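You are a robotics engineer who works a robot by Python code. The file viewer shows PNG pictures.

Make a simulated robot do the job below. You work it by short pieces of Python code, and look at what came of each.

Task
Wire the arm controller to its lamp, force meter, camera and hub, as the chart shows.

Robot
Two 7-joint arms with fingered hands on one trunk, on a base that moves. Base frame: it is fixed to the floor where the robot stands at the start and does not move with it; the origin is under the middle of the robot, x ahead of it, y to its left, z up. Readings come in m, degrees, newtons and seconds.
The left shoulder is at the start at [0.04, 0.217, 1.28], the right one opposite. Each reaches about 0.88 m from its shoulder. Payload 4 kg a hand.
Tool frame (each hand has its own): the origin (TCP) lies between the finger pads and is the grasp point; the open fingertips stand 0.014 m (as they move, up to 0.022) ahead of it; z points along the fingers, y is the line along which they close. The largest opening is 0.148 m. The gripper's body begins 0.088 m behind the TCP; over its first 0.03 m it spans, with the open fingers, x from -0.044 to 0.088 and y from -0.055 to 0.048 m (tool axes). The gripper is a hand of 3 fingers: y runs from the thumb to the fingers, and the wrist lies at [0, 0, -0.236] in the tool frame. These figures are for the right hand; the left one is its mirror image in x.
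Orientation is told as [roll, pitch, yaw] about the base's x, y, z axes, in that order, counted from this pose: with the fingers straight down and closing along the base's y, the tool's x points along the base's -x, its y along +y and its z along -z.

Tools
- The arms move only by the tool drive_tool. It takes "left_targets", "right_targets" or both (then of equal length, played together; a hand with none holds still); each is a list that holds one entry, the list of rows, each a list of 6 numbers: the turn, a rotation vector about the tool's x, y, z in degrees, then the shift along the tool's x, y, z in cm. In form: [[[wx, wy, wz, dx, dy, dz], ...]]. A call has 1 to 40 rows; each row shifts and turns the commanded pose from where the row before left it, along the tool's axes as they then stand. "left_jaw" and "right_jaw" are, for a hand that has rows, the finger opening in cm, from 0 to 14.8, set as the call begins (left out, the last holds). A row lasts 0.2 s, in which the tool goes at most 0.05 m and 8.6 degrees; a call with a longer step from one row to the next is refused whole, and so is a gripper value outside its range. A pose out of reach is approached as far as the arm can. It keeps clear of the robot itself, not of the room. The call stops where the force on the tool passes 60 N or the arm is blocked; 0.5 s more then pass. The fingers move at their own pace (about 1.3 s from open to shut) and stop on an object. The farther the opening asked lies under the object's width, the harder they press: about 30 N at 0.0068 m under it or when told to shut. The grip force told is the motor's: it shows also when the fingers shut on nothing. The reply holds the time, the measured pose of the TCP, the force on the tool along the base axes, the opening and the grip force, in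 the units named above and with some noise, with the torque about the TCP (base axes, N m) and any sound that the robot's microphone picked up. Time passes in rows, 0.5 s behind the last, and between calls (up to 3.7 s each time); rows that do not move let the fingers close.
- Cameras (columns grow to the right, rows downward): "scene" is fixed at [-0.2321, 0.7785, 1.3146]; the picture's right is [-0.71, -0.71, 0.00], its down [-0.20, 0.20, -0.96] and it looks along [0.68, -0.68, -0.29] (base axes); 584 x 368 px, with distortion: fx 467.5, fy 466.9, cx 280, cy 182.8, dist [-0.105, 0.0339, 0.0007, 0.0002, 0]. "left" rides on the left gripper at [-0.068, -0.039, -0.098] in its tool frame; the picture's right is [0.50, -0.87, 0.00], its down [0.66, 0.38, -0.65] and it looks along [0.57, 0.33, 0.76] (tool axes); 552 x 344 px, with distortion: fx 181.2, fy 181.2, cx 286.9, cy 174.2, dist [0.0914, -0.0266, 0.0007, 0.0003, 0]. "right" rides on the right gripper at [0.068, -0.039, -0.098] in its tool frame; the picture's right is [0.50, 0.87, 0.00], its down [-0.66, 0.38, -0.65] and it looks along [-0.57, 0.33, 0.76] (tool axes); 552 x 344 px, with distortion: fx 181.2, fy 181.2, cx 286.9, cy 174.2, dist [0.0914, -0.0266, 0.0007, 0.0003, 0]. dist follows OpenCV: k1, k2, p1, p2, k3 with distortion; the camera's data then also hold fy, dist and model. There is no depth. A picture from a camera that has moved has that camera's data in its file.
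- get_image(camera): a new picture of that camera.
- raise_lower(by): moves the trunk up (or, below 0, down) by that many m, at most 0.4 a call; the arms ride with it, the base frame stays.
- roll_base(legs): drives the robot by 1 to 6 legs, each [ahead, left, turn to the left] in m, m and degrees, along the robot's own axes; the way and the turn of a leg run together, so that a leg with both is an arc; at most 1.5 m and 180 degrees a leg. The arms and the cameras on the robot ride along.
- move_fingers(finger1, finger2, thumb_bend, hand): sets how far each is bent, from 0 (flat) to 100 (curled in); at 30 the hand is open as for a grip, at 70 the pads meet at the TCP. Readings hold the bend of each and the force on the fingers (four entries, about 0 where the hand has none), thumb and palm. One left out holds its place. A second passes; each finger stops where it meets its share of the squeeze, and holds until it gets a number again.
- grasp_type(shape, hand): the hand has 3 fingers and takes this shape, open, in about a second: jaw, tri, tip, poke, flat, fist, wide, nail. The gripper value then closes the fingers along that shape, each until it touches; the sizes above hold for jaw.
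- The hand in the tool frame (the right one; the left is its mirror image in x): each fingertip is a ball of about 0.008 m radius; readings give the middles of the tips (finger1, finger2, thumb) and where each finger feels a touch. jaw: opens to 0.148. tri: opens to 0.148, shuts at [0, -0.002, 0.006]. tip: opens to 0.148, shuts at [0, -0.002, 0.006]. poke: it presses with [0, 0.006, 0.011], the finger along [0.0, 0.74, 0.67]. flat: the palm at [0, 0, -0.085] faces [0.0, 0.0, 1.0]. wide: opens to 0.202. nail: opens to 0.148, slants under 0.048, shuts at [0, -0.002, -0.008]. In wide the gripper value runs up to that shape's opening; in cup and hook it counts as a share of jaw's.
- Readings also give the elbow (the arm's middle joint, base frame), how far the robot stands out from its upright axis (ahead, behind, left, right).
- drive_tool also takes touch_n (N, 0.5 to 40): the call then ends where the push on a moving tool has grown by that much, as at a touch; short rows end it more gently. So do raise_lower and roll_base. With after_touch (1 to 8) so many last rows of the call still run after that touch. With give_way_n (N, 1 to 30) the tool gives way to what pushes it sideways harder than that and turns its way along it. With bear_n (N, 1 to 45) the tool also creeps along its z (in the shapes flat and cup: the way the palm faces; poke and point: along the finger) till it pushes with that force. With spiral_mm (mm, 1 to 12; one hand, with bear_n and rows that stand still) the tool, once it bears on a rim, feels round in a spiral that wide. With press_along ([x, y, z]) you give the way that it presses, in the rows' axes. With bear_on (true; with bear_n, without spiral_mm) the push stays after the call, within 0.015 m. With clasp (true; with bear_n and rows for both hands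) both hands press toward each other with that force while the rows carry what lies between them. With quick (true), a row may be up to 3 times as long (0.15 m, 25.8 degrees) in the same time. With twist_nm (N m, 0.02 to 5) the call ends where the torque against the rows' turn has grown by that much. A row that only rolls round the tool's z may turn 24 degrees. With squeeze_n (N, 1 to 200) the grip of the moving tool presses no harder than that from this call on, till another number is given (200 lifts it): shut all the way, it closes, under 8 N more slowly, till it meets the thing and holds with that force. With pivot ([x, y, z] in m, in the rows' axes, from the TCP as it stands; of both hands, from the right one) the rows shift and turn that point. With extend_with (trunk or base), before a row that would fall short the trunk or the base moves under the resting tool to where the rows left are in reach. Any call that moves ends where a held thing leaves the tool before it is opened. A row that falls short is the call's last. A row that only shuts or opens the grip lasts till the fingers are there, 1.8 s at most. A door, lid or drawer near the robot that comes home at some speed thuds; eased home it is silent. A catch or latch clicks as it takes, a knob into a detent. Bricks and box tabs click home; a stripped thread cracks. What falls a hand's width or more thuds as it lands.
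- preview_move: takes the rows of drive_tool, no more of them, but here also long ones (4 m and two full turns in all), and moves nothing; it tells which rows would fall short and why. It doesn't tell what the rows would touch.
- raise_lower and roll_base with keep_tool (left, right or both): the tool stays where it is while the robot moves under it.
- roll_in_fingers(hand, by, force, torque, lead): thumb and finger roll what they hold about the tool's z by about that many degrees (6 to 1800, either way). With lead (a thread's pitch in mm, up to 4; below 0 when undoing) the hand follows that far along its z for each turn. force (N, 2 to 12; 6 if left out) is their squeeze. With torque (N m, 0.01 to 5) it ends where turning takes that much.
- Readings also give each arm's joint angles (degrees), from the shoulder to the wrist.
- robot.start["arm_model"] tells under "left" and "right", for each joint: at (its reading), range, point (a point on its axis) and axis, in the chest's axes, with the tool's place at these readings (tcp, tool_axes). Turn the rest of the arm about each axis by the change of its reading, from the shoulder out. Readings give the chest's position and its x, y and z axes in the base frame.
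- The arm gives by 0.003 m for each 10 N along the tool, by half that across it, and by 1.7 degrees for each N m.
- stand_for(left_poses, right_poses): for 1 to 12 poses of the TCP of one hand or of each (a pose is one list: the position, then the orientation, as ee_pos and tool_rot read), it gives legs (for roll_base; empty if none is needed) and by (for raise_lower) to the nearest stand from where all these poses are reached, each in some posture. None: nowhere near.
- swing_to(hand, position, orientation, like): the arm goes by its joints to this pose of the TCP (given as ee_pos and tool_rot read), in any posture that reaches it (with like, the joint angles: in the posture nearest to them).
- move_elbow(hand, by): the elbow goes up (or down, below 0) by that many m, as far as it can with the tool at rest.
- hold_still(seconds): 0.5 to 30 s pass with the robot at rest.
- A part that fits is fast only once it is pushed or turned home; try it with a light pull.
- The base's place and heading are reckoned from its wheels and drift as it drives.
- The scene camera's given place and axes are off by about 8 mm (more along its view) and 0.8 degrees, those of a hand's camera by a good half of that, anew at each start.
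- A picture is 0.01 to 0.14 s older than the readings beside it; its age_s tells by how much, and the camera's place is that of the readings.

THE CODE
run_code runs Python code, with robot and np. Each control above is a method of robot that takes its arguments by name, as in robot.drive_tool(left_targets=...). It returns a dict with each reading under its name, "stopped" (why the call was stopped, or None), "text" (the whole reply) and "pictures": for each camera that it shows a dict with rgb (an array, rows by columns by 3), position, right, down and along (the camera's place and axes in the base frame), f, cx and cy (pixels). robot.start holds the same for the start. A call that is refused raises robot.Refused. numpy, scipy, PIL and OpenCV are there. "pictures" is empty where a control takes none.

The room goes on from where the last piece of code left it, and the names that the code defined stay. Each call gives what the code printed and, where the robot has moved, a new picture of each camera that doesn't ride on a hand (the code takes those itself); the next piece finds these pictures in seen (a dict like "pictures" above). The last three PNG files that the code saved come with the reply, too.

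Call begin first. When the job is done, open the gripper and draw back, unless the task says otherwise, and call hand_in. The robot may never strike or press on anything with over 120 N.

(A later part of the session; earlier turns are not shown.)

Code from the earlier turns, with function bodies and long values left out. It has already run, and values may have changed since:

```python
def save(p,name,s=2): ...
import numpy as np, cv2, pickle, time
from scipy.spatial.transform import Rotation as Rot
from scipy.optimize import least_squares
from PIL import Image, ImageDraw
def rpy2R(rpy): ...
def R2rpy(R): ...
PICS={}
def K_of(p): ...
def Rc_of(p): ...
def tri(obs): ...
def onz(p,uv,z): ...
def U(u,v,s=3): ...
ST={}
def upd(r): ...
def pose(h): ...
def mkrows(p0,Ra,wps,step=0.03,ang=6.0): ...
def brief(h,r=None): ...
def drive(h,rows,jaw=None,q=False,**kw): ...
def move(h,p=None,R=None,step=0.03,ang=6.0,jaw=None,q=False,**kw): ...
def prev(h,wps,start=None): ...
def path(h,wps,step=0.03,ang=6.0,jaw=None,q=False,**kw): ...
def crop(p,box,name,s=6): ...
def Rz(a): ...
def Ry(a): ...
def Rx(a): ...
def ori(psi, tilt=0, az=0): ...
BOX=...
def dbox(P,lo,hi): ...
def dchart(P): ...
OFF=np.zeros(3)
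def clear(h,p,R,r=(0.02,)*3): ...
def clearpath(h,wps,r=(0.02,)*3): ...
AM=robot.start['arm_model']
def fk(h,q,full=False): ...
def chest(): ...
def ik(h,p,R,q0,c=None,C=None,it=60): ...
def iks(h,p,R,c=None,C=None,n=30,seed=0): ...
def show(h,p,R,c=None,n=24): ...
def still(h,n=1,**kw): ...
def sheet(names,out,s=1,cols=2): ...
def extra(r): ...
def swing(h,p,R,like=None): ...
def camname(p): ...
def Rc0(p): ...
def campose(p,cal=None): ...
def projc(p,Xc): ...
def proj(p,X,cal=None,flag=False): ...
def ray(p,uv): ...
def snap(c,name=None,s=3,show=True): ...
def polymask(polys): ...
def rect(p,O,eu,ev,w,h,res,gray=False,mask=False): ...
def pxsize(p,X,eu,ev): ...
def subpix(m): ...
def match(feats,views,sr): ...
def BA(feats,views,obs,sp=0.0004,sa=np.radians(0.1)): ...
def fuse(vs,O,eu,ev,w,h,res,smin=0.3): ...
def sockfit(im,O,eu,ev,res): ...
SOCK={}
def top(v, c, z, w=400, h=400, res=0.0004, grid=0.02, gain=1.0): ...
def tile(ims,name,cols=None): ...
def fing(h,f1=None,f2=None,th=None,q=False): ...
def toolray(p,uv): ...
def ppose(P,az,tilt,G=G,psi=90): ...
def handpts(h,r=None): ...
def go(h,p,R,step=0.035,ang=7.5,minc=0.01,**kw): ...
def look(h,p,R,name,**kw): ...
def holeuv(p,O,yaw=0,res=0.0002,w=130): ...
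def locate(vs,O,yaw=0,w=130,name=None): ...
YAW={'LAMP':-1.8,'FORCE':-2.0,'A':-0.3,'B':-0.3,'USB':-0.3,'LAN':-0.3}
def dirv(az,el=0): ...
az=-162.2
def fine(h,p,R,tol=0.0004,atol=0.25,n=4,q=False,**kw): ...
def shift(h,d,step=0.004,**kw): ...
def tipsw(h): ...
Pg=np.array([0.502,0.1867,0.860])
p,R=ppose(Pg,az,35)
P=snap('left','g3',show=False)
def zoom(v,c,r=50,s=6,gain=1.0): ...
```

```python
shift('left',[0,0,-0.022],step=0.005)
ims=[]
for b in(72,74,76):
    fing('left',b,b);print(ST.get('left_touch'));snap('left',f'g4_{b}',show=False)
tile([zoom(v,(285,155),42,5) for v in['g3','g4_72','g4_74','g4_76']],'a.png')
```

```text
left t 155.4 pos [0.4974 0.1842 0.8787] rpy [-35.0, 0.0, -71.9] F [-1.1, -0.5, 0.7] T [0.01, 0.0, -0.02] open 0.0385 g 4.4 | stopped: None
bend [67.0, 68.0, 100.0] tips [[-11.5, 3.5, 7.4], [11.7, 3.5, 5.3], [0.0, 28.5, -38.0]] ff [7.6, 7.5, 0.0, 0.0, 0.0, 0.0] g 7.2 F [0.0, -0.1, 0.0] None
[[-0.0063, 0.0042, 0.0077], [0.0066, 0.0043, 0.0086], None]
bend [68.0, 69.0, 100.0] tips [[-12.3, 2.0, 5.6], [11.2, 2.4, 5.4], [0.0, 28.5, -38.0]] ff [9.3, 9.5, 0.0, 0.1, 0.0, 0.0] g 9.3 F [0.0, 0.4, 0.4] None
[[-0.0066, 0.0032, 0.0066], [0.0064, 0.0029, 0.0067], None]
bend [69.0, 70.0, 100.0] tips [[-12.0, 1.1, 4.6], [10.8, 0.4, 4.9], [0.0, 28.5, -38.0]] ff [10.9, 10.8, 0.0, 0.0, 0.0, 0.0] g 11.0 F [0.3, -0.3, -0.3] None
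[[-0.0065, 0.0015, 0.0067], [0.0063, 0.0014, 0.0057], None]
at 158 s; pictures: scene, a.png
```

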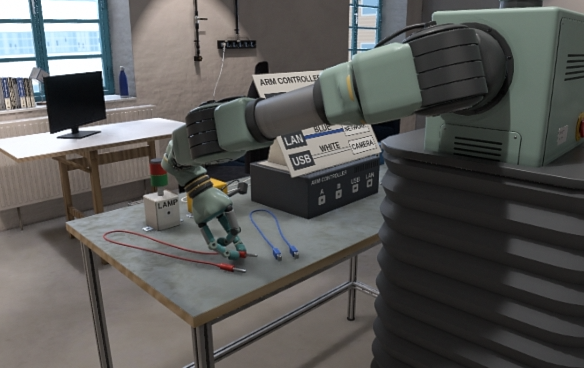

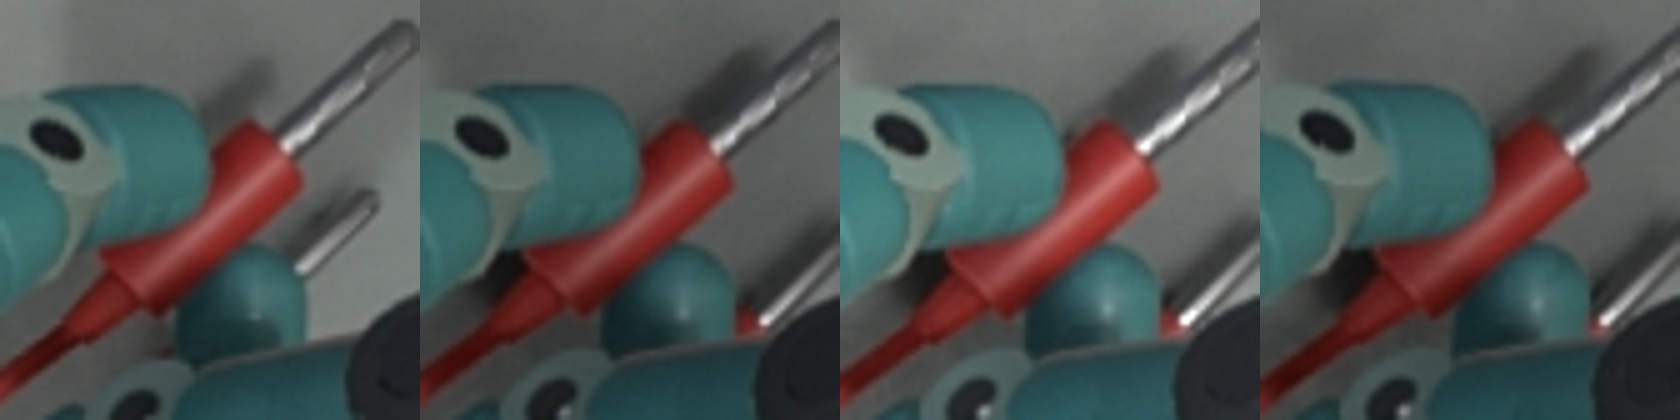

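```python
wp=[([0.51,0.18,0.93],ori(90,25,-162)),([0.53,0.18,0.935],ori(90,15,-220)),([0.56,0.18,0.935],ori(90,15,-290)),([0.6,0.17,0.92],ori(90,35,-360))]
r=prev('left',wp)
if 'every row' in r['text']:
    path('left',wp,step=0.015,ang=6)
    upd(robot.hold_still(seconds=0.6));print(ST['left_fingertips'],ST.get('left_touch'),ST['left_finger forces'],ST['left_mean force'],ST['left_joint angles'])
    snap('left','h0',2);snap('scene','s',show=False);crop(PICS['s'],(60,140,330,330),'b.png',4)
```

```text
every row is in reach
left fingertips at the last pose, as now bent (base frame): [[0.603, 0.183, 0.916], [0.604, 0.16, 0.917], [0.556, 0.171, 0.936]]
left t 166.7 pos [0.6008 0.1709 0.9214] rpy [-35.2, 0.2, 90.2] F [0.3, 1.8, -0.2] T [0.0, -0.03, 0.01] open 0.0373 g 10.2 | stopped: None
[[-0.012, 0.0011, 0.0046], [0.0112, -0.0002, 0.004], [0.0, 0.0285, -0.038]] [[-0.0068, 0.0011, 0.0073], [0.0059, 0.0012, 0.0058], None] [10.4, 10.2, 0.1, 0.0, 0.1, 0.0] [0.25, -0.39, -0.22] [60.5, 36.5, -77.8, 102.8, 59.3, -88.8, -84.8]
at 167 s; pictures: scene, h0.png, b.png
```

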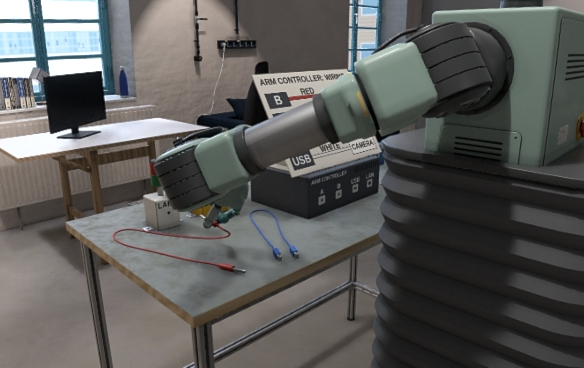

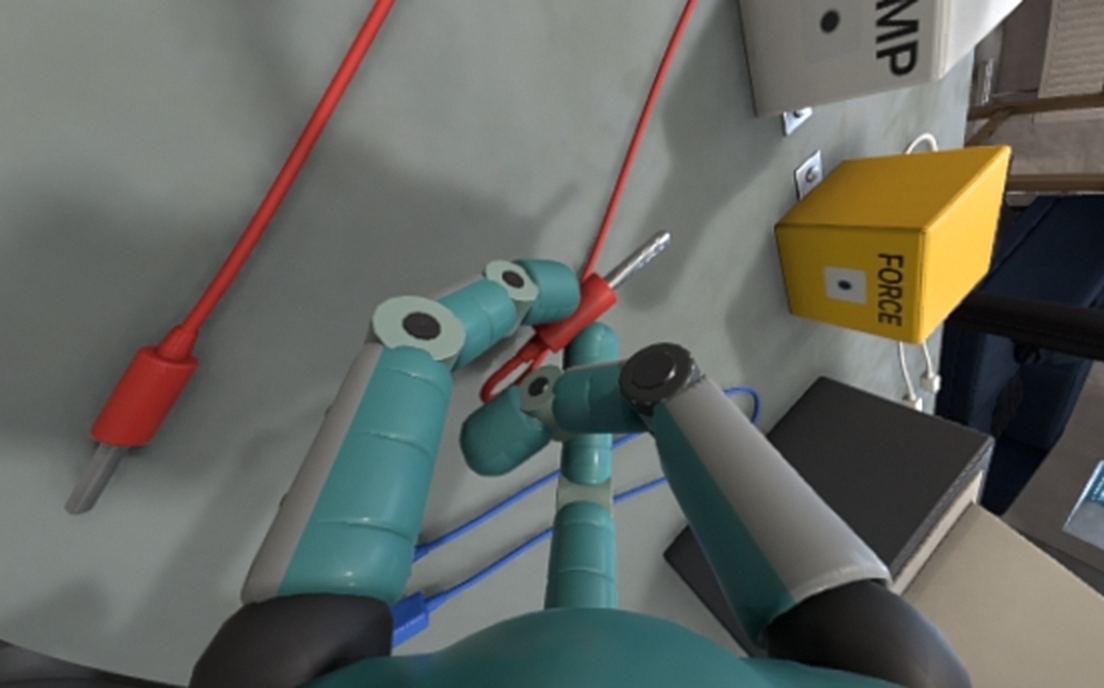

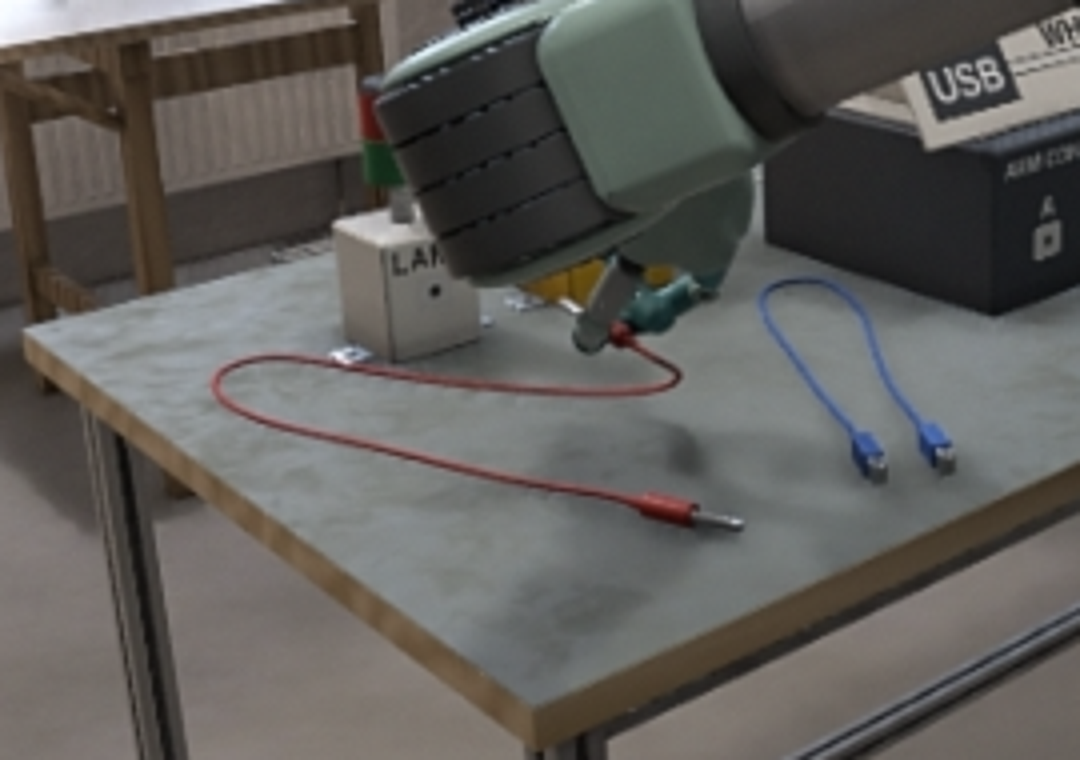

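```python
from scipy.ndimage import map_coordinates, gaussian_filter
from scipy.spatial import ConvexHull
def cylpts(x0,x1,r,n=40):
    a=np.linspace(0,2*np.pi,n,endpoint=False);return np.vstack([np.c_[np.full(n,x),r*np.cos(a),r*np.sin(a)] for x in(x0,x1)])
def pinpts(L,r):
    P=[cylpts(0,L-r,r)]
    for t in np.radians([25,50,70,88]): P.append(cylpts(L-r+r*np.sin(t),L-r+r*np.sin(t),r*np.cos(t),20)[:20])
    return np.vstack(P)
def boxpts(x0,x1,w,h,c=0.0006):
    P=[]
    for x,sx in((x0,1),(x1,-1)):
        for sy in(1,-1):
            for sz in(1,-1):
                P+=[[x,sy*(w/2-c),sz*(h/2-c)],[x+sx*c,sy*w/2,sz*(h/2-c)],[x+sx*c,sy*(w/2-c),sz*h/2]]
    return np.array(P)
# plug frame: origin at the shoulder, x toward the tip
def banana(d=(0.030,0.007,0.030,0.003)): return [cylpts(-d[0],0,d[1]),pinpts(d[2],d[3]),cylpts(-d[0]-0.01,-d[0],0.0035,12)]
def teal(c): return (c[...,1]>c[...,0]*1.35+3)&(c[...,2]>c[...,0]*1.3+3)&(c[...,2]<c[...,1]*1.35)
def contour(p,parts,S,Rp,sp=1.2):
    H=[];out=[]
    for P in parts:
        uv=proj(p,P@Rp.T+S);h=ConvexHull(uv);H.append((uv,h))
    for k,(uv,h) in enumerate(H[:2]):
        v=h.vertices;acc=0
        for a,b in zip(v,np.roll(v,-1)):
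            L=np.linalg.norm(uv[b]-uv[a]);t=(uv[b]-uv[a])/max(L,1e-9);n=np.array([t[1],-t[0]])
            while acc<L:
                s=acc/L;q=uv[a]+(uv[b]-uv[a])*s
                if not any(j!=k and (H[j][1].equations[:,:2]@q+H[j][1].equations[:,2]).max()<1.2 for j in range(len(H))): out.append((k,a,b,s,n))
                acc+=sp
            acc-=L
    return out
def cpts(parts,C): return np.array([parts[k][a]*(1-s)+parts[k][b]*s for k,a,b,s,n in C])
def edges(p,parts,S,Rp,sr=2.0):
    C=contour(p,parts,S,Rp)
    if 'sm' not in p: p['sm']=gaussian_filter(p['rgb'].astype(float),(0.4,0.4,0))
    uv=proj(p,cpts(parts,C)@Rp.T+S);N=np.array([c[4] for c in C]);ts=np.arange(-sr-1,sr+1.01,0.2)
    Q=uv[:,None]+N[:,None]*ts[None,:,None]
    I=np.stack([map_coordinates(p['sm'][...,c],[Q[...,1],Q[...,0]],order=3,mode='nearest') for c in range(3)],-1)
    Gd=np.linalg.norm(np.gradient(I,axis=1),axis=2)/0.2;keep=[];E=[]
    for i in range(len(C)):
        if teal(I[i]).mean()>0.05 or not(3<uv[i,0]<p['rgb'].shape[1]-3 and 3<uv[i,1]<p['rgb'].shape[0]-3): continue
        g=Gd[i];pk=[j for j in range(5,len(ts)-5) if g[j]>=g[j-1] and g[j]>g[j+1] and g[j]>max(9,0.3*g.max())]
        if not pk: continue
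        j=pk[-1] if C[i][0]==1 else max(pk,key=lambda j:g[j]);t=ts[j]+0.2*0.5*(g[j-1]-g[j+1])/(g[j-1]-2*g[j]+g[j+1])
        keep.append(C[i]);E.append(uv[i]+N[i]*t)
    return keep,np.array(E).reshape(-1,2)
def fitplug(vs,model,d0,S,Rp,intool=False,fitd=False,prior=None,srs=(4,3,2,1.5,1.2),rollw=1.0,q=False):
    S=np.array(S,float);d=np.array(d0,float)
    def W(p,S,Rp):
        if not intool: return S,Rp
        t,R=p.get('held',p.get('tcp'));return R@S+t,R@Rp
    for sr in srs:
        ob=[(PICS[v],)+edges(PICS[v],model(d),*W(PICS[v],S,Rp),sr) for v in vs]
        def res(x):
            S1=S+x[:3]*1e-3;R1=Rp@cv2.Rodrigues(np.radians(x[3:6]))[0];d1=d+x[6:]*1e-3 if fitd else d;parts=model(d1);o=[]
            for p,C,E in ob:
                if len(C):
                    s,r=W(p,S1,R1);o.append(((proj(p,cpts(parts,C)@r.T+s)-E)*np.array([c[4] for c in C])).sum(1)/0.3)
            o.append(x[:6]*np.array([.05,.05,.05,rollw,.03,.03]))
            if prior: o.append(prior(S1,R1))
            return np.concatenate(o)
        s=least_squares(res,np.zeros(6+(len(d) if fitd else 0)),loss='cauchy',diff_step=None);x=s.x
        S=S+x[:3]*1e-3;Rp=Rp@cv2.Rodrigues(np.radians(x[3:6]))[0]
        if fitd: d=d+x[6:]*1e-3
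    if not q: print('S',(S*1000).round(1),'dir',Rp[:,0].round(4),'d',(d*1000).round(1),'n',[len(o[1]) for o in ob],'med px',round(0.3*np.median(np.abs(s.fun)),2),'sd',np.sqrt(np.diag(np.linalg.pinv(s.jac.T@s.jac)))[:6].round(2))
    ims=[]
    for p,C,E in ob:
        s_,r=W(p,S,Rp);parts=model(d);uv=proj(p,cpts(parts,contour(p,parts,s_,r,0.9))@r.T+s_)
        c=np.round((uv.min(0)+uv.max(0))/2).astype(int);rr=int(max(np.ptp(uv,axis=0))/2+8);k=420/(2*rr)
        im=Image.fromarray(p['rgb']).crop((c[0]-rr,c[1]-rr,c[0]+rr,c[1]+rr)).resize((420,420),Image.BICUBIC);dr=ImageDraw.Draw(im)
        for a in (uv-c+rr+.5)*k: dr.ellipse([a[0]-.8,a[1]-.8,a[0]+.8,a[1]+.8],fill=(0,255,0))
        ims.append(np.array(im))
    tile(ims,'fit.png',min(4,len(ims)))
    return S,Rp,d
DB=np.array([0.030,0.007,0.030,0.003])
S,Rp,DB=fitplug(['pl1','pl2','g0','g1'],banana,DB,[0.484,0.181,0.859],Rz(-162.2),fitd=True)
```

```text
S [484.  181.2 856.2] dir [-0.9505 -0.3108 -0.0043] d [29.7  7.2 30.5  3.4] n [101, 128, 79, 125] med px 0.15 sd [0.1  0.04 0.04 5.46 0.14 0.08]
at 167 s; pictures: fit.png
```

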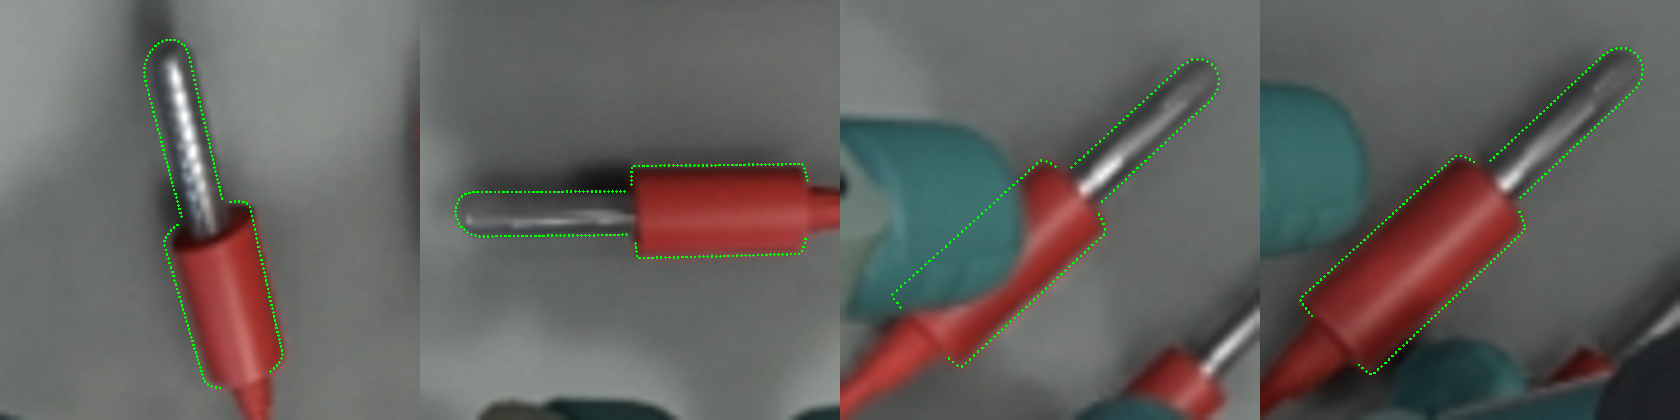

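```python
def Rin(tilt):  # plug frame in the tool frame for the nominal pinch
    return ori(90,tilt,0).T
def touchmid(h):
    t=ST[h+'_touch'];return (np.array(t[0])+np.array(t[1]))/2
def mkprior(Gp,s=0.0007):
    return lambda S,R:(R.T@(Gp-S))[1:]/s
def report(S,Rp,L,tilt=35):
    n=Rin(tilt).T@Rp;e=Rot.from_matrix(n).as_euler('xyz',degrees=True)
    print('tip(tool) mm',((S+Rp[:,0]*L)*1000).round(1),'roll %.1f pitch-up %.1f yaw %.1f'%(e[0],-e[1],e[2]))
Gp=np.array([-0.0003,0.0012,0.0063])
S0=Gp+Rin(35)[:,0]*0.018
Sh,Rh,_=fitplug(['h0'],banana,DB,S0,Rin(35),intool=True,prior=mkprior(Gp));report(Sh,Rh,0.030);print('pinch behind shoulder',Rh.T@(Gp-Sh))
def handdist(h1,p1,R1,h2,p2,R2):
    A=handpts(h1);B=handpts(h2);a=A[:,:3]@R1.T+p1;b=B[:,:3]@R2.T+p2
    return (np.linalg.norm(a[:,None]-b[None],axis=2)-A[:,3][:,None]-B[:,3][None]).min()
MOUNT={}
for h,v in(('left','h0'),('right','cr8')):
    o,R=campose(PICS[v]);t,Rt=PICS[v]['tcp'];MOUNT[h]=(Rt.T@(o-t),Rt.T@R)
def viewpose(h,X,vaz,vel,dist,uv=(287,60),spin=0):
    # tool pose from which X is seen at pixel uv along azimuth vaz, looking down by vel
    d=dirv(vaz,-vel);rc=np.array([(uv[0]-286.9)/181.2,(uv[1]-174.2)/181.2,1]);rc/=np.linalg.norm(rc);rt=MOUNT[h][1]@rc
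    up=np.array([0,0,1.]);a=MOUNT[h][0]*np.array([1,1,0]);
    def fr(f,u): u=u-f*(u@f);u/=np.linalg.norm(u);return np.c_[f,u,np.cross(f,u)]
    R=Rot.from_rotvec(d*np.radians(spin)).as_matrix()@fr(d,up)@fr(rt,a).T
    return X-d*dist-R@MOUNT[h][0],R
def findview(h,X,vazs,vels,dists,spins=range(-180,180,30),uvs=((287,70),(200,80),(370,80)),minc=0.025,n=6):
    o='left' if h=='right' else 'right';out=[];q0=np.array(ST[h+'_joint angles']);rg=np.array(AM[h]['range'])
    for va in vazs:
     for ve in vels:
      for di in dists:
       for sp in spins:
        for uv in uvs:
            p,R=viewpose(h,X,va,ve,di,uv,sp);c=clear(h,p,R,None)[1]
            if c<minc: continue
            hd=handdist(h,p,R,o,*pose(o))
            if hd<minc+0.01: continue
            q,e,el=ik(h,p,R,q0,it=30)
            m=np.minimum(q-rg[:,0],rg[:,1]-q).min()
            if e>1e-3 or m<8 or q[5]>-15: continue
            out.append((di*100+ve*0.1+np.abs(q-q0).max()*0.03,va,ve,di,sp,uv,round(c,3),round(hd,3),q.round(),p,R))
    out.sort(key=lambda x:x[0])
    for x in out[:n]: print(x[1:9],x[9].round(3),R2rpy(x[10]).round())
    return out
t,R=pose('left');Xp=t+R@Sh;print(Xp)
t0=time.time();V=findview('right',Xp,[60,80],[10,25],[0.17,0.2],spins=range(-180,180,45));print(time.time()-t0)
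```

```text
S [ 4.1 -9.6 24.4] dir [-0.0854 -0.9264  0.3668] d [29.7  7.2 30.5  3.4] n [88] med px 0.14 sd [0.62 0.16 1.1  1.02 1.12 0.8 ]
tip(tool) mm [  1.5 -37.4  35.4] roll -1.0 pitch-up 13.3 yaw 5.0
pinch behind shoulder [-0.0163  0.0058  0.0129]
[0.623  0.167  0.9073]
(60, 25, 0.17, -135, (370, 80), np.float64(0.038), np.float64(0.048), array([ 56.,   2., -52.,  65.,  64., -72.,  -9.])) [0.665 0.089 0.948] [ 38. -18. -22.]
(80, 25, 0.2, -180, (370, 80), np.float64(0.039), np.float64(0.052), array([ 52.,   7., -50.,  78.,  63., -60., -66.])) [0.654 0.107 1.004] [ 17. -55.  32.]
(60, 25, 0.2, -135, (370, 80), np.float64(0.027), np.float64(0.059), array([ 55.,   7., -53.,  74.,  66., -76.,  -5.])) [0.651 0.066 0.961] [ 38. -18. -22.]
0.1651144027709961
at 167 s; pictures: fit.png
```

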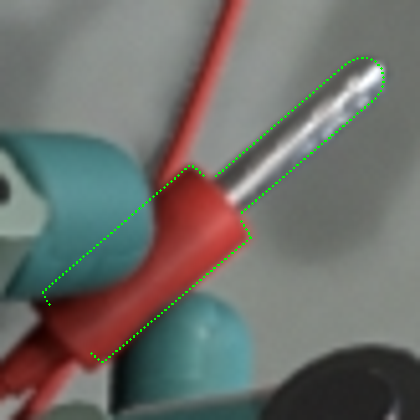

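```python
def mkprior(Gp,s=0.0007):
    return lambda S,R:np.tile((R.T@(Gp-S))[1:]/s/5,25*4)
Sh,Rh,_=fitplug(['h0'],banana,DB,S0,Rin(35),intool=True,prior=mkprior(Gp));report(Sh,Rh,0.030);print('pinch behind shoulder',Rh.T@(Gp-Sh))
go('left',[0.56,0.14,0.94],ori(90,35,-30),step=0.02)
t,R=pose('left');Xp=t+R@Sh;print(Xp)
V=findview('right',Xp,[45,60,75],[0,10,25],[0.14,0.17,0.2],spins=range(-180,180,30))
```

```text
S [ -0.9 -11.7  15. ] dir [-0.     -0.8494  0.5278] d [29.7  7.2 30.5  3.4] n [78] med px 0.05 sd [0.14 0.13 0.24 1.01 0.64 0.45]
tip(tool) mm [ -0.9 -37.2  30.8] roll -0.2 pitch-up 3.1 yaw 0.0
pinch behind shoulder [-0.0156 -0.0006  0.0006]
left t 169.0 pos [0.5595 0.1401 0.9411] rpy [-34.7, 0.2, 59.8] F [0.2, 0.2, 0.5] T [-0.01, 0.01, -0.01] open 0.0375 g 10.2 | stopped: None
[0.5756 0.1317 0.9354]
(60, 0, 0.14, -150, (370, 80), np.float64(0.032), np.float64(0.041), array([ 36.,  12., -46.,  91.,  41., -44., -21.])) [0.62  0.072 0.972] [ 64. -35. -30.]
(45, 0, 0.14, -150, (370, 80), np.float64(0.064), np.float64(0.036), array([ 30.,   8., -47.,  99.,  15., -57.,   7.])) [0.603 0.063 0.972] [ 64. -35. -45.]
(75, 0, 0.17, -180, (370, 80), np.float64(0.03), np.float64(0.053), array([ 36.,  19., -50.,  94.,  50., -27., -64.])) [0.6   0.064 1.001] [ 65. -65. -15.]
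(45, 10, 0.14, -120, (370, 80), np.float64(0.03), np.float64(0.046), array([ 40.,  13., -50.,  91.,  46., -63.,  23.])) [0.609 0.056 0.938] [ 54.  -5. -44.]
(60, 0, 0.17, -180, (370, 80), np.float64(0.056), np.float64(0.047), array([ 27.,  13., -46., 104.,  14., -42., -31.])) [0.581 0.06  1.001] [ 65. -65. -30.]
(75, 10, 0.17, -180, (370, 80), np.float64(0.036), np.float64(0.045), array([ 41.,  17., -50.,  96.,  49., -45., -54.])) [0.603 0.076 1.01 ] [ 42. -63.   5.]
at 169 s; pictures: scene, fit.png
```

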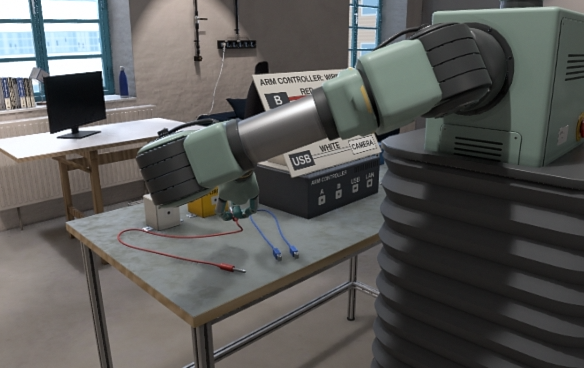

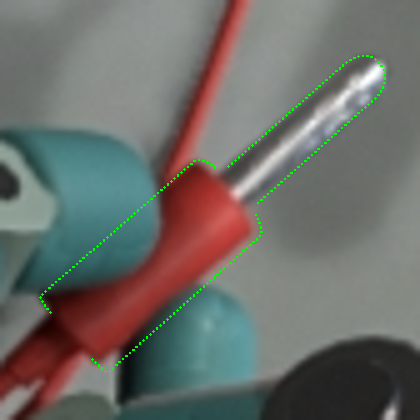

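```python
def armpts(h,q,c=None,C=None):
    if c is None: c,C=chest()
    p,R,pts,axs=fk(h,q,True);pts=pts@C.T+c;o=[]
    for t in np.linspace(0.3,1,5): o.append([*(pts[1]+(pts[3]-pts[1])*t),0.07])
    for t in np.linspace(0.2,1,6): o.append([*(pts[3]+(pts[5]-pts[3])*t),0.06])
    return np.array(o)
def envdist(H):
    P=H[:,:3]-OFF;d={k:(dbox(P,*v)-H[:,3]).min() for k,v in BOX.items()};d['chart']=(dchart(P)-H[:,3]).min();k=min(d,key=d.get);return k,round(float(d[k]),3)
def allpts(h,p,R,q):
    H=handpts(h);return np.vstack([np.c_[H[:,:3]@R.T+p,H[:,3]],armpts(h,q)])
def check(h,wps):
    o='left' if h=='right' else 'right';B=allpts(o,*pose(o),ST[o+'_joint angles'])
    p0,Ra=pose(h);q=np.array(ST[h+'_joint angles']);best=('',9);ba=('',9);bo=9;emax=0
    for p1,R1 in wps:
        p1=np.array(p1,float);rv=Rot.from_matrix(Ra.T@R1).as_rotvec()
        for t in np.linspace(0.1,1,10):
            p=p0+(p1-p0)*t;R=Ra@Rot.from_rotvec(rv*t).as_matrix();q,e,el=ik(h,p,R,q,it=20);emax=max(emax,e)
            A=allpts(h,p,R,q);c=envdist(A[:-11]);ca=envdist(A[-11:])
            if c[1]<best[1]: best=c
            if ca[1]<ba[1]: ba=ca
            bo=min(bo,(np.linalg.norm(A[:,None,:3]-B[None,:,:3],axis=2)-A[:,3][:,None]-B[:,3][None]).min())
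        p0,Ra=p1,R1
    print('hand',best,'arm',ba,'other arm',round(bo,3),'ik err',round(emax,4),'q',q.round());return min(best[1],ba[1],bo),emax
pv,Rv=V[5][9],V[5][10]
wp=[([0.47,-0.3,1.05],ori(70,45,10)),([0.51,-0.02,1.02],Rv),(pv,Rv)]
c,e=check('right',wp);r=prev('right',wp)
if c>0.015 and 'every row' in r['text']:
    path('right',wp,step=0.03);upd(robot.hold_still(seconds=1))
    P=snap('right','o0',2);P['held']=pose('left');snap('left','h1',show=False)
```

```text
hand ('chart', 0.036) arm ('ctrl', 0.092) other arm 0.045 ik err 0.0 q [ 41.  17. -51.  96.  49. -45. -53.]
every row is in reach
right fingertips at the last pose, as now bent (base frame): [[0.595, 0.085, 0.998], [0.607, 0.086, 1.021], [0.617, 0.069, 1.002]]
right t 176.1 pos [0.6024 0.0774 1.0098] rpy [41.8, -63.1, 4.9] F [-0.4, 0.4, -0.8] T [0.03, -0.02, -0.05] open 0.0143 g 0.0 | stopped: None
at 177 s; pictures: scene, o0.png
```

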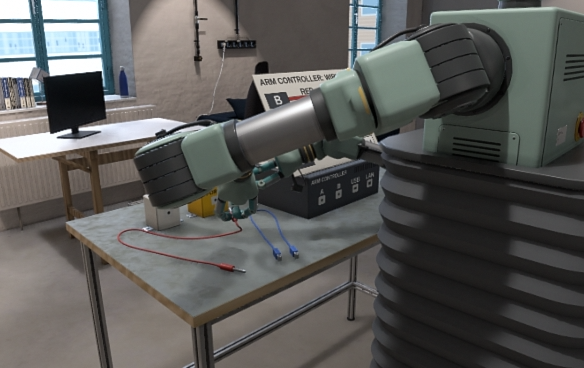

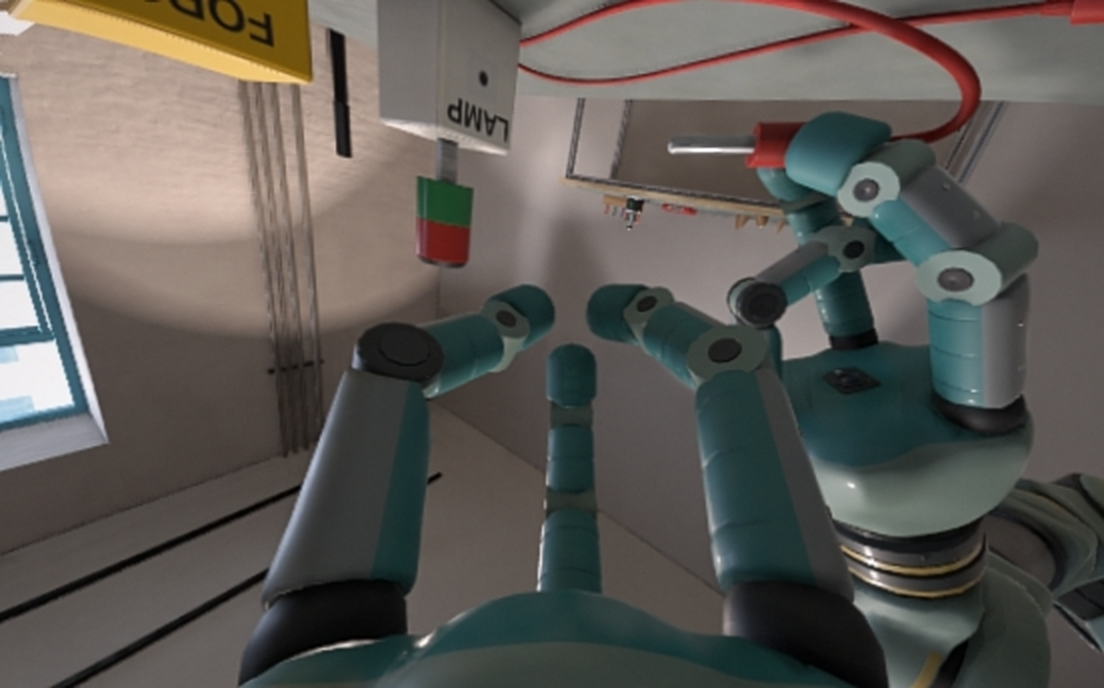

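```python
S2,R2,_=fitplug(['h1','o0'],banana,DB,Sh+Rh[:,0]*-0.001,Rh,intool=True);report(S2,R2,0.030);print('pinch behind shoulder',R2.T@(Gp-S2))
S2,R2,_=fitplug(['h1','o0'],banana,DB,S2,R2,intool=True);report(S2,R2,0.030);print('pinch behind shoulder',R2.T@(Gp-S2))
```

```text
S [ -1.4 -11.9  16.1] dir [ 0.01   -0.8744  0.4851] d [29.7  7.2 30.5  3.4] n [88, 76] med px 0.43 sd [0.08 0.07 0.08 1.   0.21 0.21]
tip(tool) mm [ -1.1 -38.2  30.6] roll 0.4 pitch-up 6.0 yaw -0.6
pinch behind shoulder [-0.0162 -0.0012  0.0022]
S [ -1.4 -11.9  16.1] dir [ 0.0099 -0.8745  0.4849] d [29.7  7.2 30.5  3.4] n [88, 76] med px 0.43 sd [0.08 0.07 0.08 1.01 0.21 0.21]
tip(tool) mm [ -1.1 -38.2  30.6] roll 0.7 pitch-up 6.0 yaw -0.6
pinch behind shoulder [-0.0162 -0.0012  0.0022]
at 177 s; pictures: fit.png
```

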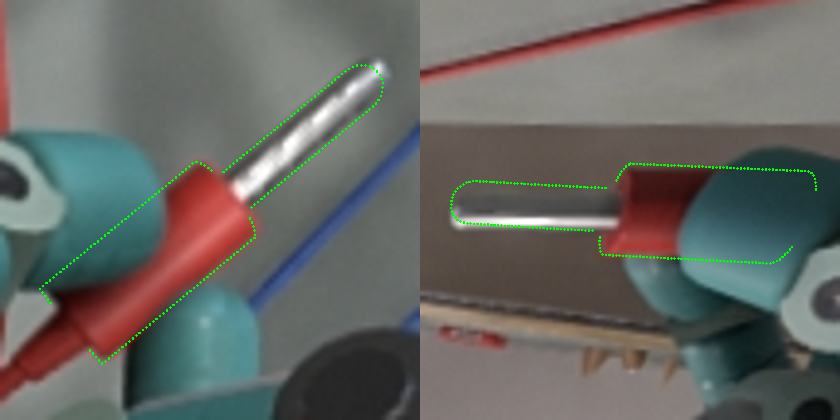

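```python
def fitplug(vs,model,d0,S,Rp,intool=False,fitd=False,prior=None,srs=(4,3,3,2,1.5,1.2),rollw=1.0,q=False,shs=0.7):
    S=np.array(S,float);d=np.array(d0,float);nv=len(vs);sh=np.zeros((nv,2));nd=len(d) if fitd else 0
    def W(p,S,Rp):
        if not intool: return S,Rp
        t,R=p.get('held',p.get('tcp'));return R@S+t,R@Rp
    def V_(k,sh): 
        p=dict(PICS[vs[k]]);p['cx']=p['cx']+sh[k][0];p['cy']=p['cy']+sh[k][1];return p
    for v in vs:
        p=PICS[v];Rc0(p)
        if 'sm' not in p: p['sm']=gaussian_filter(p['rgb'].astype(float),(0.4,0.4,0))
    for sr in srs:
        ob=[edges(V_(k,sh),model(d),*W(PICS[v],S,Rp),sr) for k,v in enumerate(vs)];fs=max(1,sr/1.2)
        def res(x):
            S1=S+x[:3]*1e-3;R1=Rp@cv2.Rodrigues(np.radians(x[3:6]))[0];d1=d+x[6:6+nd]*1e-3 if fitd else d;parts=model(d1);o=[];sh1=sh+x[6+nd:].reshape(-1,2)
            for k,(C,E) in enumerate(ob):
                if len(C):
                    p=V_(k,sh1);s,r=W(p,S1,R1);e=((proj(p,cpts(parts,C)@r.T+s)-E)*np.array([c[4] for c in C])).sum(1)/0.3/fs
                    o.append(np.sign(e)*np.sqrt(np.log1p(e*e))*0.5)
            o.append(x[:6]*np.array([.05,.05,.05,rollw,.03,.03]));o.append(sh1.ravel()/(shs if nv>1 else 0.01))
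            if prior: o.append(prior(S1,R1))
            return np.concatenate(o)
        s=least_squares(res,np.zeros(6+nd+2*nv));x=s.x
        S=S+x[:3]*1e-3;Rp=Rp@cv2.Rodrigues(np.radians(x[3:6]))[0];sh=sh+x[6+nd:].reshape(-1,2)
        if fitd: d=d+x[6:6+nd]*1e-3
    if not q: print('S',(S*1000).round(1),'dir',Rp[:,0].round(4),'d',(d*1000).round(1),'n',[len(o[0]) for o in ob],'med px',round(0.6*np.median(np.abs(s.fun)),2),'sd',np.sqrt(np.diag(np.linalg.pinv(s.jac.T@s.jac)))[:6].round(2),'shift',sh.round(1).tolist())
    ims=[]
    for k in range(nv):
        p=V_(k,sh);s_,r=W(p,S,Rp);parts=model(d);uv=proj(p,cpts(parts,contour(p,parts,s_,r,0.9))@r.T+s_)
        c=np.round((uv.min(0)+uv.max(0))/2).astype(int);rr=int(max(np.ptp(uv,axis=0))/2+8);kk=420/(2*rr)
        im=Image.fromarray(p['rgb']).crop((c[0]-rr,c[1]-rr,c[0]+rr,c[1]+rr)).resize((420,420),Image.BICUBIC);dr=ImageDraw.Draw(im)
        for a in (uv-c+rr+.5)*kk: dr.ellipse([a[0]-.8,a[1]-.8,a[0]+.8,a[1]+.8],fill=(0,255,0))
        ims.append(np.array(im))
    tile(ims,'fit.png',min(4,len(ims)))
    return S,Rp,d
def mkprior(Gp,s=0.0007): return lambda S,R:(R.T@(Gp-S))[1:]/s
DB=np.array([0.030,0.0071,0.0303,0.0033])
S1,R1,_=fitplug(['h1'],banana,DB,S2,R2@Ry(-2),intool=True,prior=mkprior(Gp,0.001));report(S1,R1,0.030);print('pinch',R1.T@(Gp-S1))
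S2,R2,_=fitplug(['h1','o0'],banana,DB,S2,R2@Ry(-2),intool=True);report(S2,R2,0.030);print('pinch',R2.T@(Gp-S2))
```

```text
S [ -1.5 -12.7  16. ] dir [-0.0069 -0.8836  0.4682] d [30.   7.1 30.3  3.3] n [93] med px 0.25 sd [0.35 0.2  0.56 1.   0.97 0.66] shift [[-0.0, -0.0]]
tip(tool) mm [ -1.8 -39.2  30. ] roll 0.5 pitch-up 7.1 yaw 0.4
pinch [-0.0168 -0.0011  0.0021]
S [ -1.5 -12.3  15.7] dir [-0.0215 -0.8968  0.4419] d [30.   7.1 30.3  3.3] n [94, 77] med px 0.23 sd [0.51 0.36 0.4  1.   0.21 0.28] shift [[0.2, -0.4], [0.5, 0.3]]
tip(tool) mm [ -2.1 -39.2  29. ] roll 0.4 pitch-up 8.8 yaw 1.2
pinch [-0.0163 -0.0008  0.0025]
at 177 s; pictures: fit.png
```

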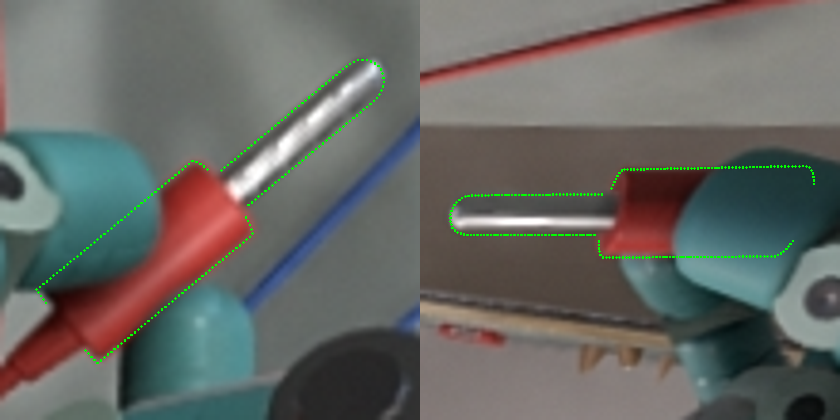

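```python
def noroll(Rp,tilt=35):
    x=Rp[:,0];y=Rin(tilt)[:,1];z=np.cross(x,y);z/=np.linalg.norm(z);return np.c_[x,np.cross(z,x),z]
HOLD={'left':(S2,noroll(R2),0.030)}
def inspose(h,name,depth,dy=0,dz=0):
    S,Rp,L=HOLD[h];Rw=Rz(YAW[name]);R=Rw@Rp.T
    return SOCK[name]+Rw@np.array([depth,dy,dz])-R@(S+Rp[:,0]*L),R
def tiperr(h,name):
    S,Rp,L=HOLD[h];t,R=pose(h);return Rz(YAW[name]).T@(t+R@(S+Rp[:,0]*L)-SOCK[name])*1000
p,R=inspose('left','LAMP',-0.02);check('left',[(p,R)])
go('left',p,R,step=0.015,ang=4)
p,R=inspose('left','LAMP',-0.006);move('left',p,R,step=0.005)
for i in range(6):
    upd(robot.hold_still(seconds=0.5));print(tiperr('left','LAMP').round(2),ST['left_ee_pos'],ST['left_tool_rot'],ST['chest position'])
```

```text
hand ('table', 0.041) arm ('lamp2', 0.14) other arm 0.036 ik err 0.0 q [  69.   21.  -77.   58.   75.  -73. -122.]
left t 180.6 pos [0.7139 0.1785 0.9055] rpy [-26.4, -0.3, 87.0] F [0.0, -0.5, 0.0] T [0.0, 0.0, 0.0] open 0.0374 g 10.1 | stopped: None
left t 181.6 pos [0.7291 0.1829 0.9041] rpy [-25.9, 0.1, 87.0] F [-0.5, -0.3, 0.1] T [0.03, 0.04, 0.01] open 0.0374 g 9.8 | stopped: None
[-3.72  2.16  0.36] [0.7293, 0.1828, 0.9044] [-26.0, 0.1, 87.0] [0.0069, -0.0004, 1.2781]
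[-3.82  2.06  0.36] [0.7292, 0.1827, 0.9044] [-26.0, 0.1, 87.0] [0.0069, -0.0004, 1.2781]
[-3.82  2.16  0.26] [0.7292, 0.1828, 0.9043] [-26.0, 0.1, 87.0] [0.0069, -0.0004, 1.2781]
[-3.82  2.16  0.26] [0.7292, 0.1828, 0.9043] [-26.0, 0.1, 87.0] [0.0069, -0.0004, 1.2781]
[-3.82  2.16  0.36] [0.7292, 0.1828, 0.9044] [-26.0, 0.1, 87.0] [0.0069, -0.0004, 1.2781]
[-3.82  2.16  0.26] [0.7292, 0.1828, 0.9043] [-26.0, 0.1, 87.0] [0.0069, -0.0004, 1.2781]
at 185 s; pictures: scene
```

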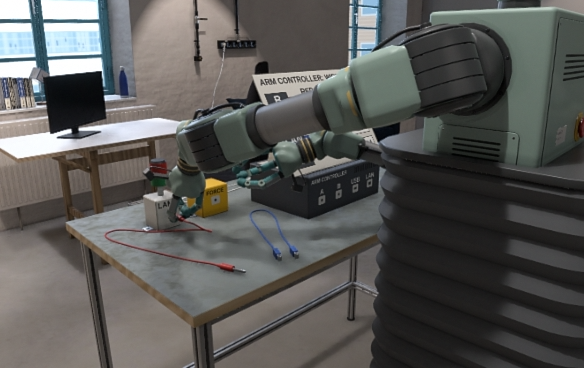

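```python
def settle(s=0.7): return upd(robot.hold_still(seconds=s))
def fine(h,p,R,tol=0.0003,atol=0.25,n=6,q=False,gain=0.8,**kw):
    p=np.array(p,float);log=[]
    settle(0.5)
    for i in range(n):
        p0,Ra=pose(h);e=np.linalg.norm(p-p0);rv=Rot.from_matrix(Ra.T@R).as_rotvec();a=np.degrees(np.linalg.norm(rv));log.append(round(e*1000,1))
        if e<tol and a<atol: break
        g=gain if e<0.004 else 1
        r=drive(h,mkrows(p0,Ra,[(p0+(p-p0)*g,Ra@Rot.from_rotvec(rv*g).as_matrix())],0.006,2),q=True,**kw)
        if r['stopped']: print(r['stopped']);break
        settle(0.7)
    p0,Ra=pose(h)
    if not q: print('fine',log,'err mm',((p0-p)*1000).round(2),'deg',round(np.degrees(Rot.from_matrix(Ra.T@R).magnitude()),2))
def overlay(v,h,name=None,model=None,d=None,r=36):
    p=PICS[v];S,Rp,L=HOLD[h];t,R=p.get('held',p.get('tcp'));s_,r_=R@S+t,R@Rp;parts=(model or banana)(DB if d is None else d)
    uv=proj(p,cpts(parts,contour(p,parts,s_,r_,0.9))@r_.T+s_);c=np.round(proj(p,s_+r_[:,0]*L*0.6)).astype(int);kk=560/(2*r)
    im=Image.fromarray(p['rgb']).crop((c[0]-r,c[1]-r,c[0]+r,c[1]+r)).resize((560,560),Image.BICUBIC);dr=ImageDraw.Draw(im)
    for a in (uv-c+r+.5)*kk: dr.ellipse([a[0]-.8,a[1]-.8,a[0]+.8,a[1]+.8],fill=(0,255,0))
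    if name:
        w,hh=HOLE.get(name,(0,0));a=np.linspace(0,2*np.pi,36)
        Q=np.c_[0*a,0.00375*np.cos(a),0.00375*np.sin(a)] if not w else np.c_[0*a,np.clip(w*np.cos(a),-w/2,w/2),np.clip(hh*np.sin(a),-hh/2,hh/2)]
        for a in (proj(p,SOCK[name]+Q@Rz(YAW[name]).T)-c+r+.5)*kk: dr.ellipse([a[0]-.9,a[1]-.9,a[0]+.9,a[1]+.9],fill=(255,0,255))
    return np.array(im)
HOLE={'USB':(0.0134,0.0058),'CAM':(0.0134,0.0058),'LAN':(0.0134,0.0094),'HUB':(0.0134,0.0094)}
p,R=inspose('left','LAMP',-0.008);fine('left',p,R);print(tiperr('left','LAMP'))
snap('left','i0',show=False);P=snap('right','o1',show=False);P['held']=pose('left')
tile([overlay('i0','left','LAMP'),overlay('o1','left','LAMP',r=24)],'a.png')
```

```text
fine [np.float64(4.8), np.float64(2.3), np.float64(1.9), np.float64(2.7), np.float64(1.4), np.float64(1.1)] err mm [ 0.88 -0.59 -0.44] deg 0.1
[-7.0883 -0.6149 -0.3853]
at 193 s; pictures: scene, a.png
```

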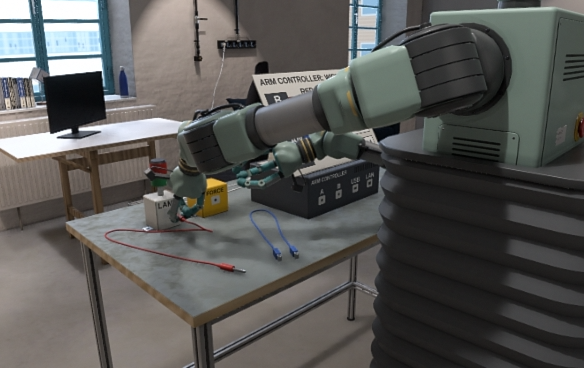

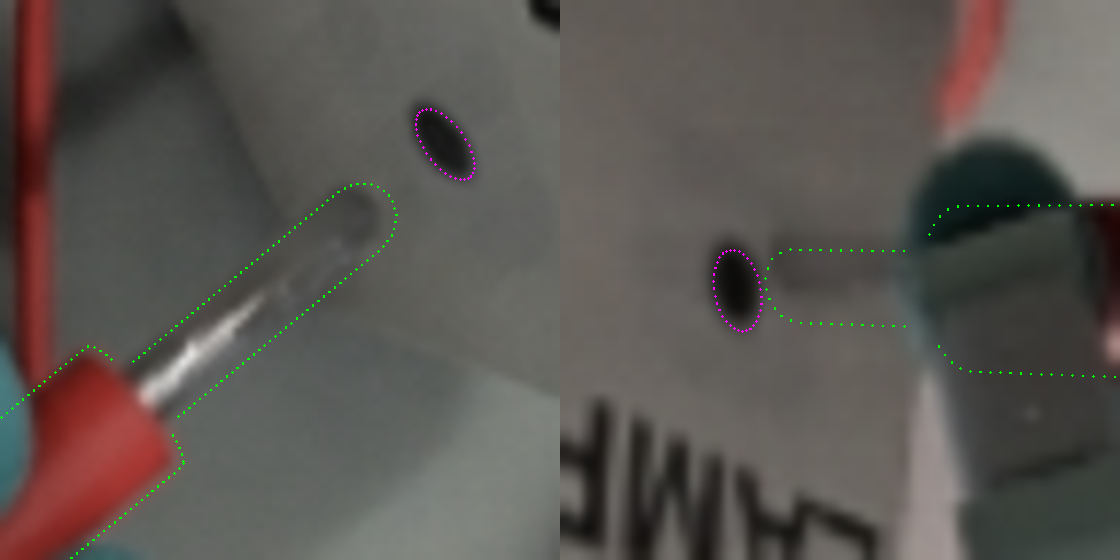

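```python
S3,R3,_=fitplug(['i0'],banana,DB,S2,R2,intool=True,prior=mkprior(Gp+[0,0,0.002],0.001));report(S3,R3,0.030);print('pinch',R3.T@(Gp-S3))
print(ST['left_fingertips'],ST['left_touch'],ST['left_finger forces'])
for d in[(0,0,0),(0,0,0),(-1,0,0),(-1,0,0),(0,1,0),(0,1,0),(0,-1,0),(0,-1,0),(0,0,1),(0,0,-1),(1,0,0),(1,0,0)]:
    p0,Ra=pose('left');drive('left',[[0,0,0]+list(Ra.T@np.array(d)*0.1)],q=True);p1=pose('left')[0];settle(0.7);p2=pose('left')[0]
    print(d,((p1-p0)*1000).round(1),((p2-p0)*1000).round(1),ST['chest position'],ST['left_joint angles'])
```

```text
S [ -0.9 -11.2  16.9] dir [-0.0237 -0.888   0.4593] d [30.   7.1 30.3  3.3] n [88] med px 0.28 sd [0.35 0.17 0.6  1.   0.85 0.6 ] shift [[-0.0, -0.0]]
tip(tool) mm [ -1.6 -37.8  30.7] roll 0.3 pitch-up 7.6 yaw 1.4
pinch [-0.0159 -0.0002  0.0038]
[[-0.012, 0.0011, 0.0046], [0.0112, -0.0002, 0.004], [0.0, 0.0285, -0.038]] [[-0.007, 0.0012, 0.0062], [0.0059, 0.0013, 0.0061], None] [10.1, 9.9, 0.1, 0.0, 0.0, 0.1]
(0, 0, 0) [0.  0.1 0. ] [0.  0.1 0. ] [0.0069, -0.0004, 1.2781] [69.2, 20.4, -76.9, 55.7, 75.4, -72.0, -124.2]
(0, 0, 0) [0. 0. 0.] [0. 0. 0.] [0.0069, -0.0004, 1.2781] [69.2, 20.4, -76.9, 55.7, 75.4, -72.0, -124.2]
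(-1, 0, 0) [-0.7  0.8 -0.6] [-0.5  0.7 -0.4] [0.0069, -0.0004, 1.2781] [69.2, 20.5, -76.9, 55.9, 75.5, -72.0, -124.2]
(-1, 0, 0) [-2.6  0.2  0.1] [-2.6  0.4  0. ] [0.0069, -0.0004, 1.2781] [69.1, 20.8, -76.9, 56.6, 75.4, -72.3, -123.6]
(0, 1, 0) [ 1.3  0.  -0.8] [ 1.2 -0.2 -0.9] [0.0069, -0.0004, 1.2781] [69.0, 20.7, -76.9, 56.4, 75.3, -72.1, -123.8]
(0, 1, 0) [0.  0.7 1.5] [-0.1  0.8  1.3] [0.0069, -0.0004, 1.2781] [69.0, 20.9, -76.9, 56.5, 75.3, -72.1, -123.8]
(0, -1, 0) [-0.2 -1.1 -0.6] [-0.1 -1.3 -0.4] [0.0069, -0.0004, 1.2781] [69.0, 20.7, -76.9, 56.3, 75.3, -72.1, -123.8]
(0, -1, 0) [-0.1 -0.4 -0.2] [-0.1 -0.2 -0.2] [0.0069, -0.0004, 1.2781] [69.0, 20.7, -76.9, 56.5, 75.3, -72.2, -123.7]
(0, 0, 1) [ 0.8 -0.1  1.1] [0.9 0.1 1.1] [0.0069, -0.0004, 1.2781] [69.1, 20.8, -76.9, 56.7, 75.3, -72.4, -123.5]
(0, 0, -1) [-1.3  0.2 -0.2] [-1.6  0.  -0.6] [0.0069, -0.0004, 1.2781] [69.0, 20.7, -76.9, 56.5, 75.2, -72.1, -123.7]
(1, 0, 0) [ 1.7 -0.2 -0.4] [ 1.8 -0.5 -0.4] [0.0069, -0.0004, 1.2781] [69.1, 20.7, -76.8, 56.3, 75.3, -72.2, -123.8]
(1, 0, 0) [1.3 1.4 0. ] [1.5 1.3 0.2] [0.0069, -0.0004, 1.2781] [69.1, 20.4, -76.8, 55.8, 75.4, -72.1, -124.2]
at 208 s; pictures: scene, fit.png
```

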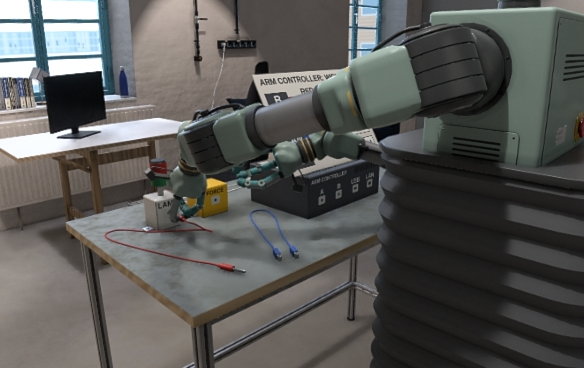

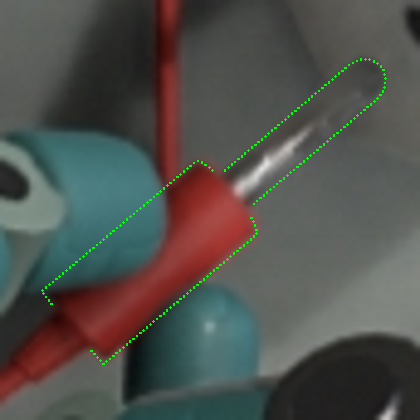

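```python
snap('left','i1',show=False)
S4,R4,_=fitplug(['i1'],banana,DB,S3,R3,intool=True,prior=mkprior(Gp+[0,0.0012,0.0025],0.001));report(S4,R4,0.030);print('pinch',R4.T@(Gp-S4))
HOLD['left']=(S4,noroll(R4),0.030)
def lineup(h,name,depth=-0.003,tol=0.7,n=8,dy=0,dz=0):
    log=[]
    for i in range(n):
        p,R=inspose(h,name,depth,dy,dz);p0,Ra=pose(h);e=tiperr(h,name)-np.array([depth,dy,dz])*1000;log.append(e.round(1).tolist());rv=Rot.from_matrix(Ra.T@R).as_rotvec()
        if np.hypot(e[1],e[2])<tol and abs(e[0])<1.5 and np.degrees(np.linalg.norm(rv))<0.5: break
        g=1 if np.linalg.norm(e)>3 else 0.6
        r=drive(h,mkrows(p0,Ra,[(p0+(p-p0)*g,Ra@Rot.from_rotvec(rv*g).as_matrix())],0.005,2)+[[0]*6],q=True,touch_n=4)
        if r['stopped']: break
    print(log)
def push(h,name,d,touch=4,step=0.002):
    r=shift(h,Rz(YAW[name])@np.array([d,0,0]),step=step,touch_n=touch,q=True);settle(0.5)
    print('tip',tiperr(h,name).round(1),'F',ST[h+'_mean force'],'T',ST[h+'_wrist_torque'],'ff',ST[h+'_finger forces'][:2]);return r
lineup('left','LAMP',-0.003)
push('left','LAMP',0.010,3)
snap('left','i2',show=False);P=snap('right','o2',show=False);P['held']=pose('left')
tile([overlay('i2','left','LAMP'),overlay('o2','left','LAMP',r=24)],'a.png')
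```

```text
S [  0.5 -10.9  16.6] dir [-0.016  -0.8844  0.4664] d [30.   7.1 30.3  3.3] n [89] med px 0.26 sd [0.31 0.2  0.49 1.   0.97 0.67] shift [[0.0, 0.0]]
tip(tool) mm [ -0.  -37.4  30.6] roll 0.3 pitch-up 7.2 yaw 0.9
pinch [-0.0155  0.001   0.0035]
[[-4.6, -1.5, -3.0], [-1.6, -1.2, 0.3], [1.0, 0.4, 0.3]]
tip [ 6.  -1.3  1. ] F [-0.11, -0.43, -0.21] T [-0.01, -0.01, 0.03] ff [9.8, 10.1]
at 212 s; pictures: scene, fit.png, a.png
```

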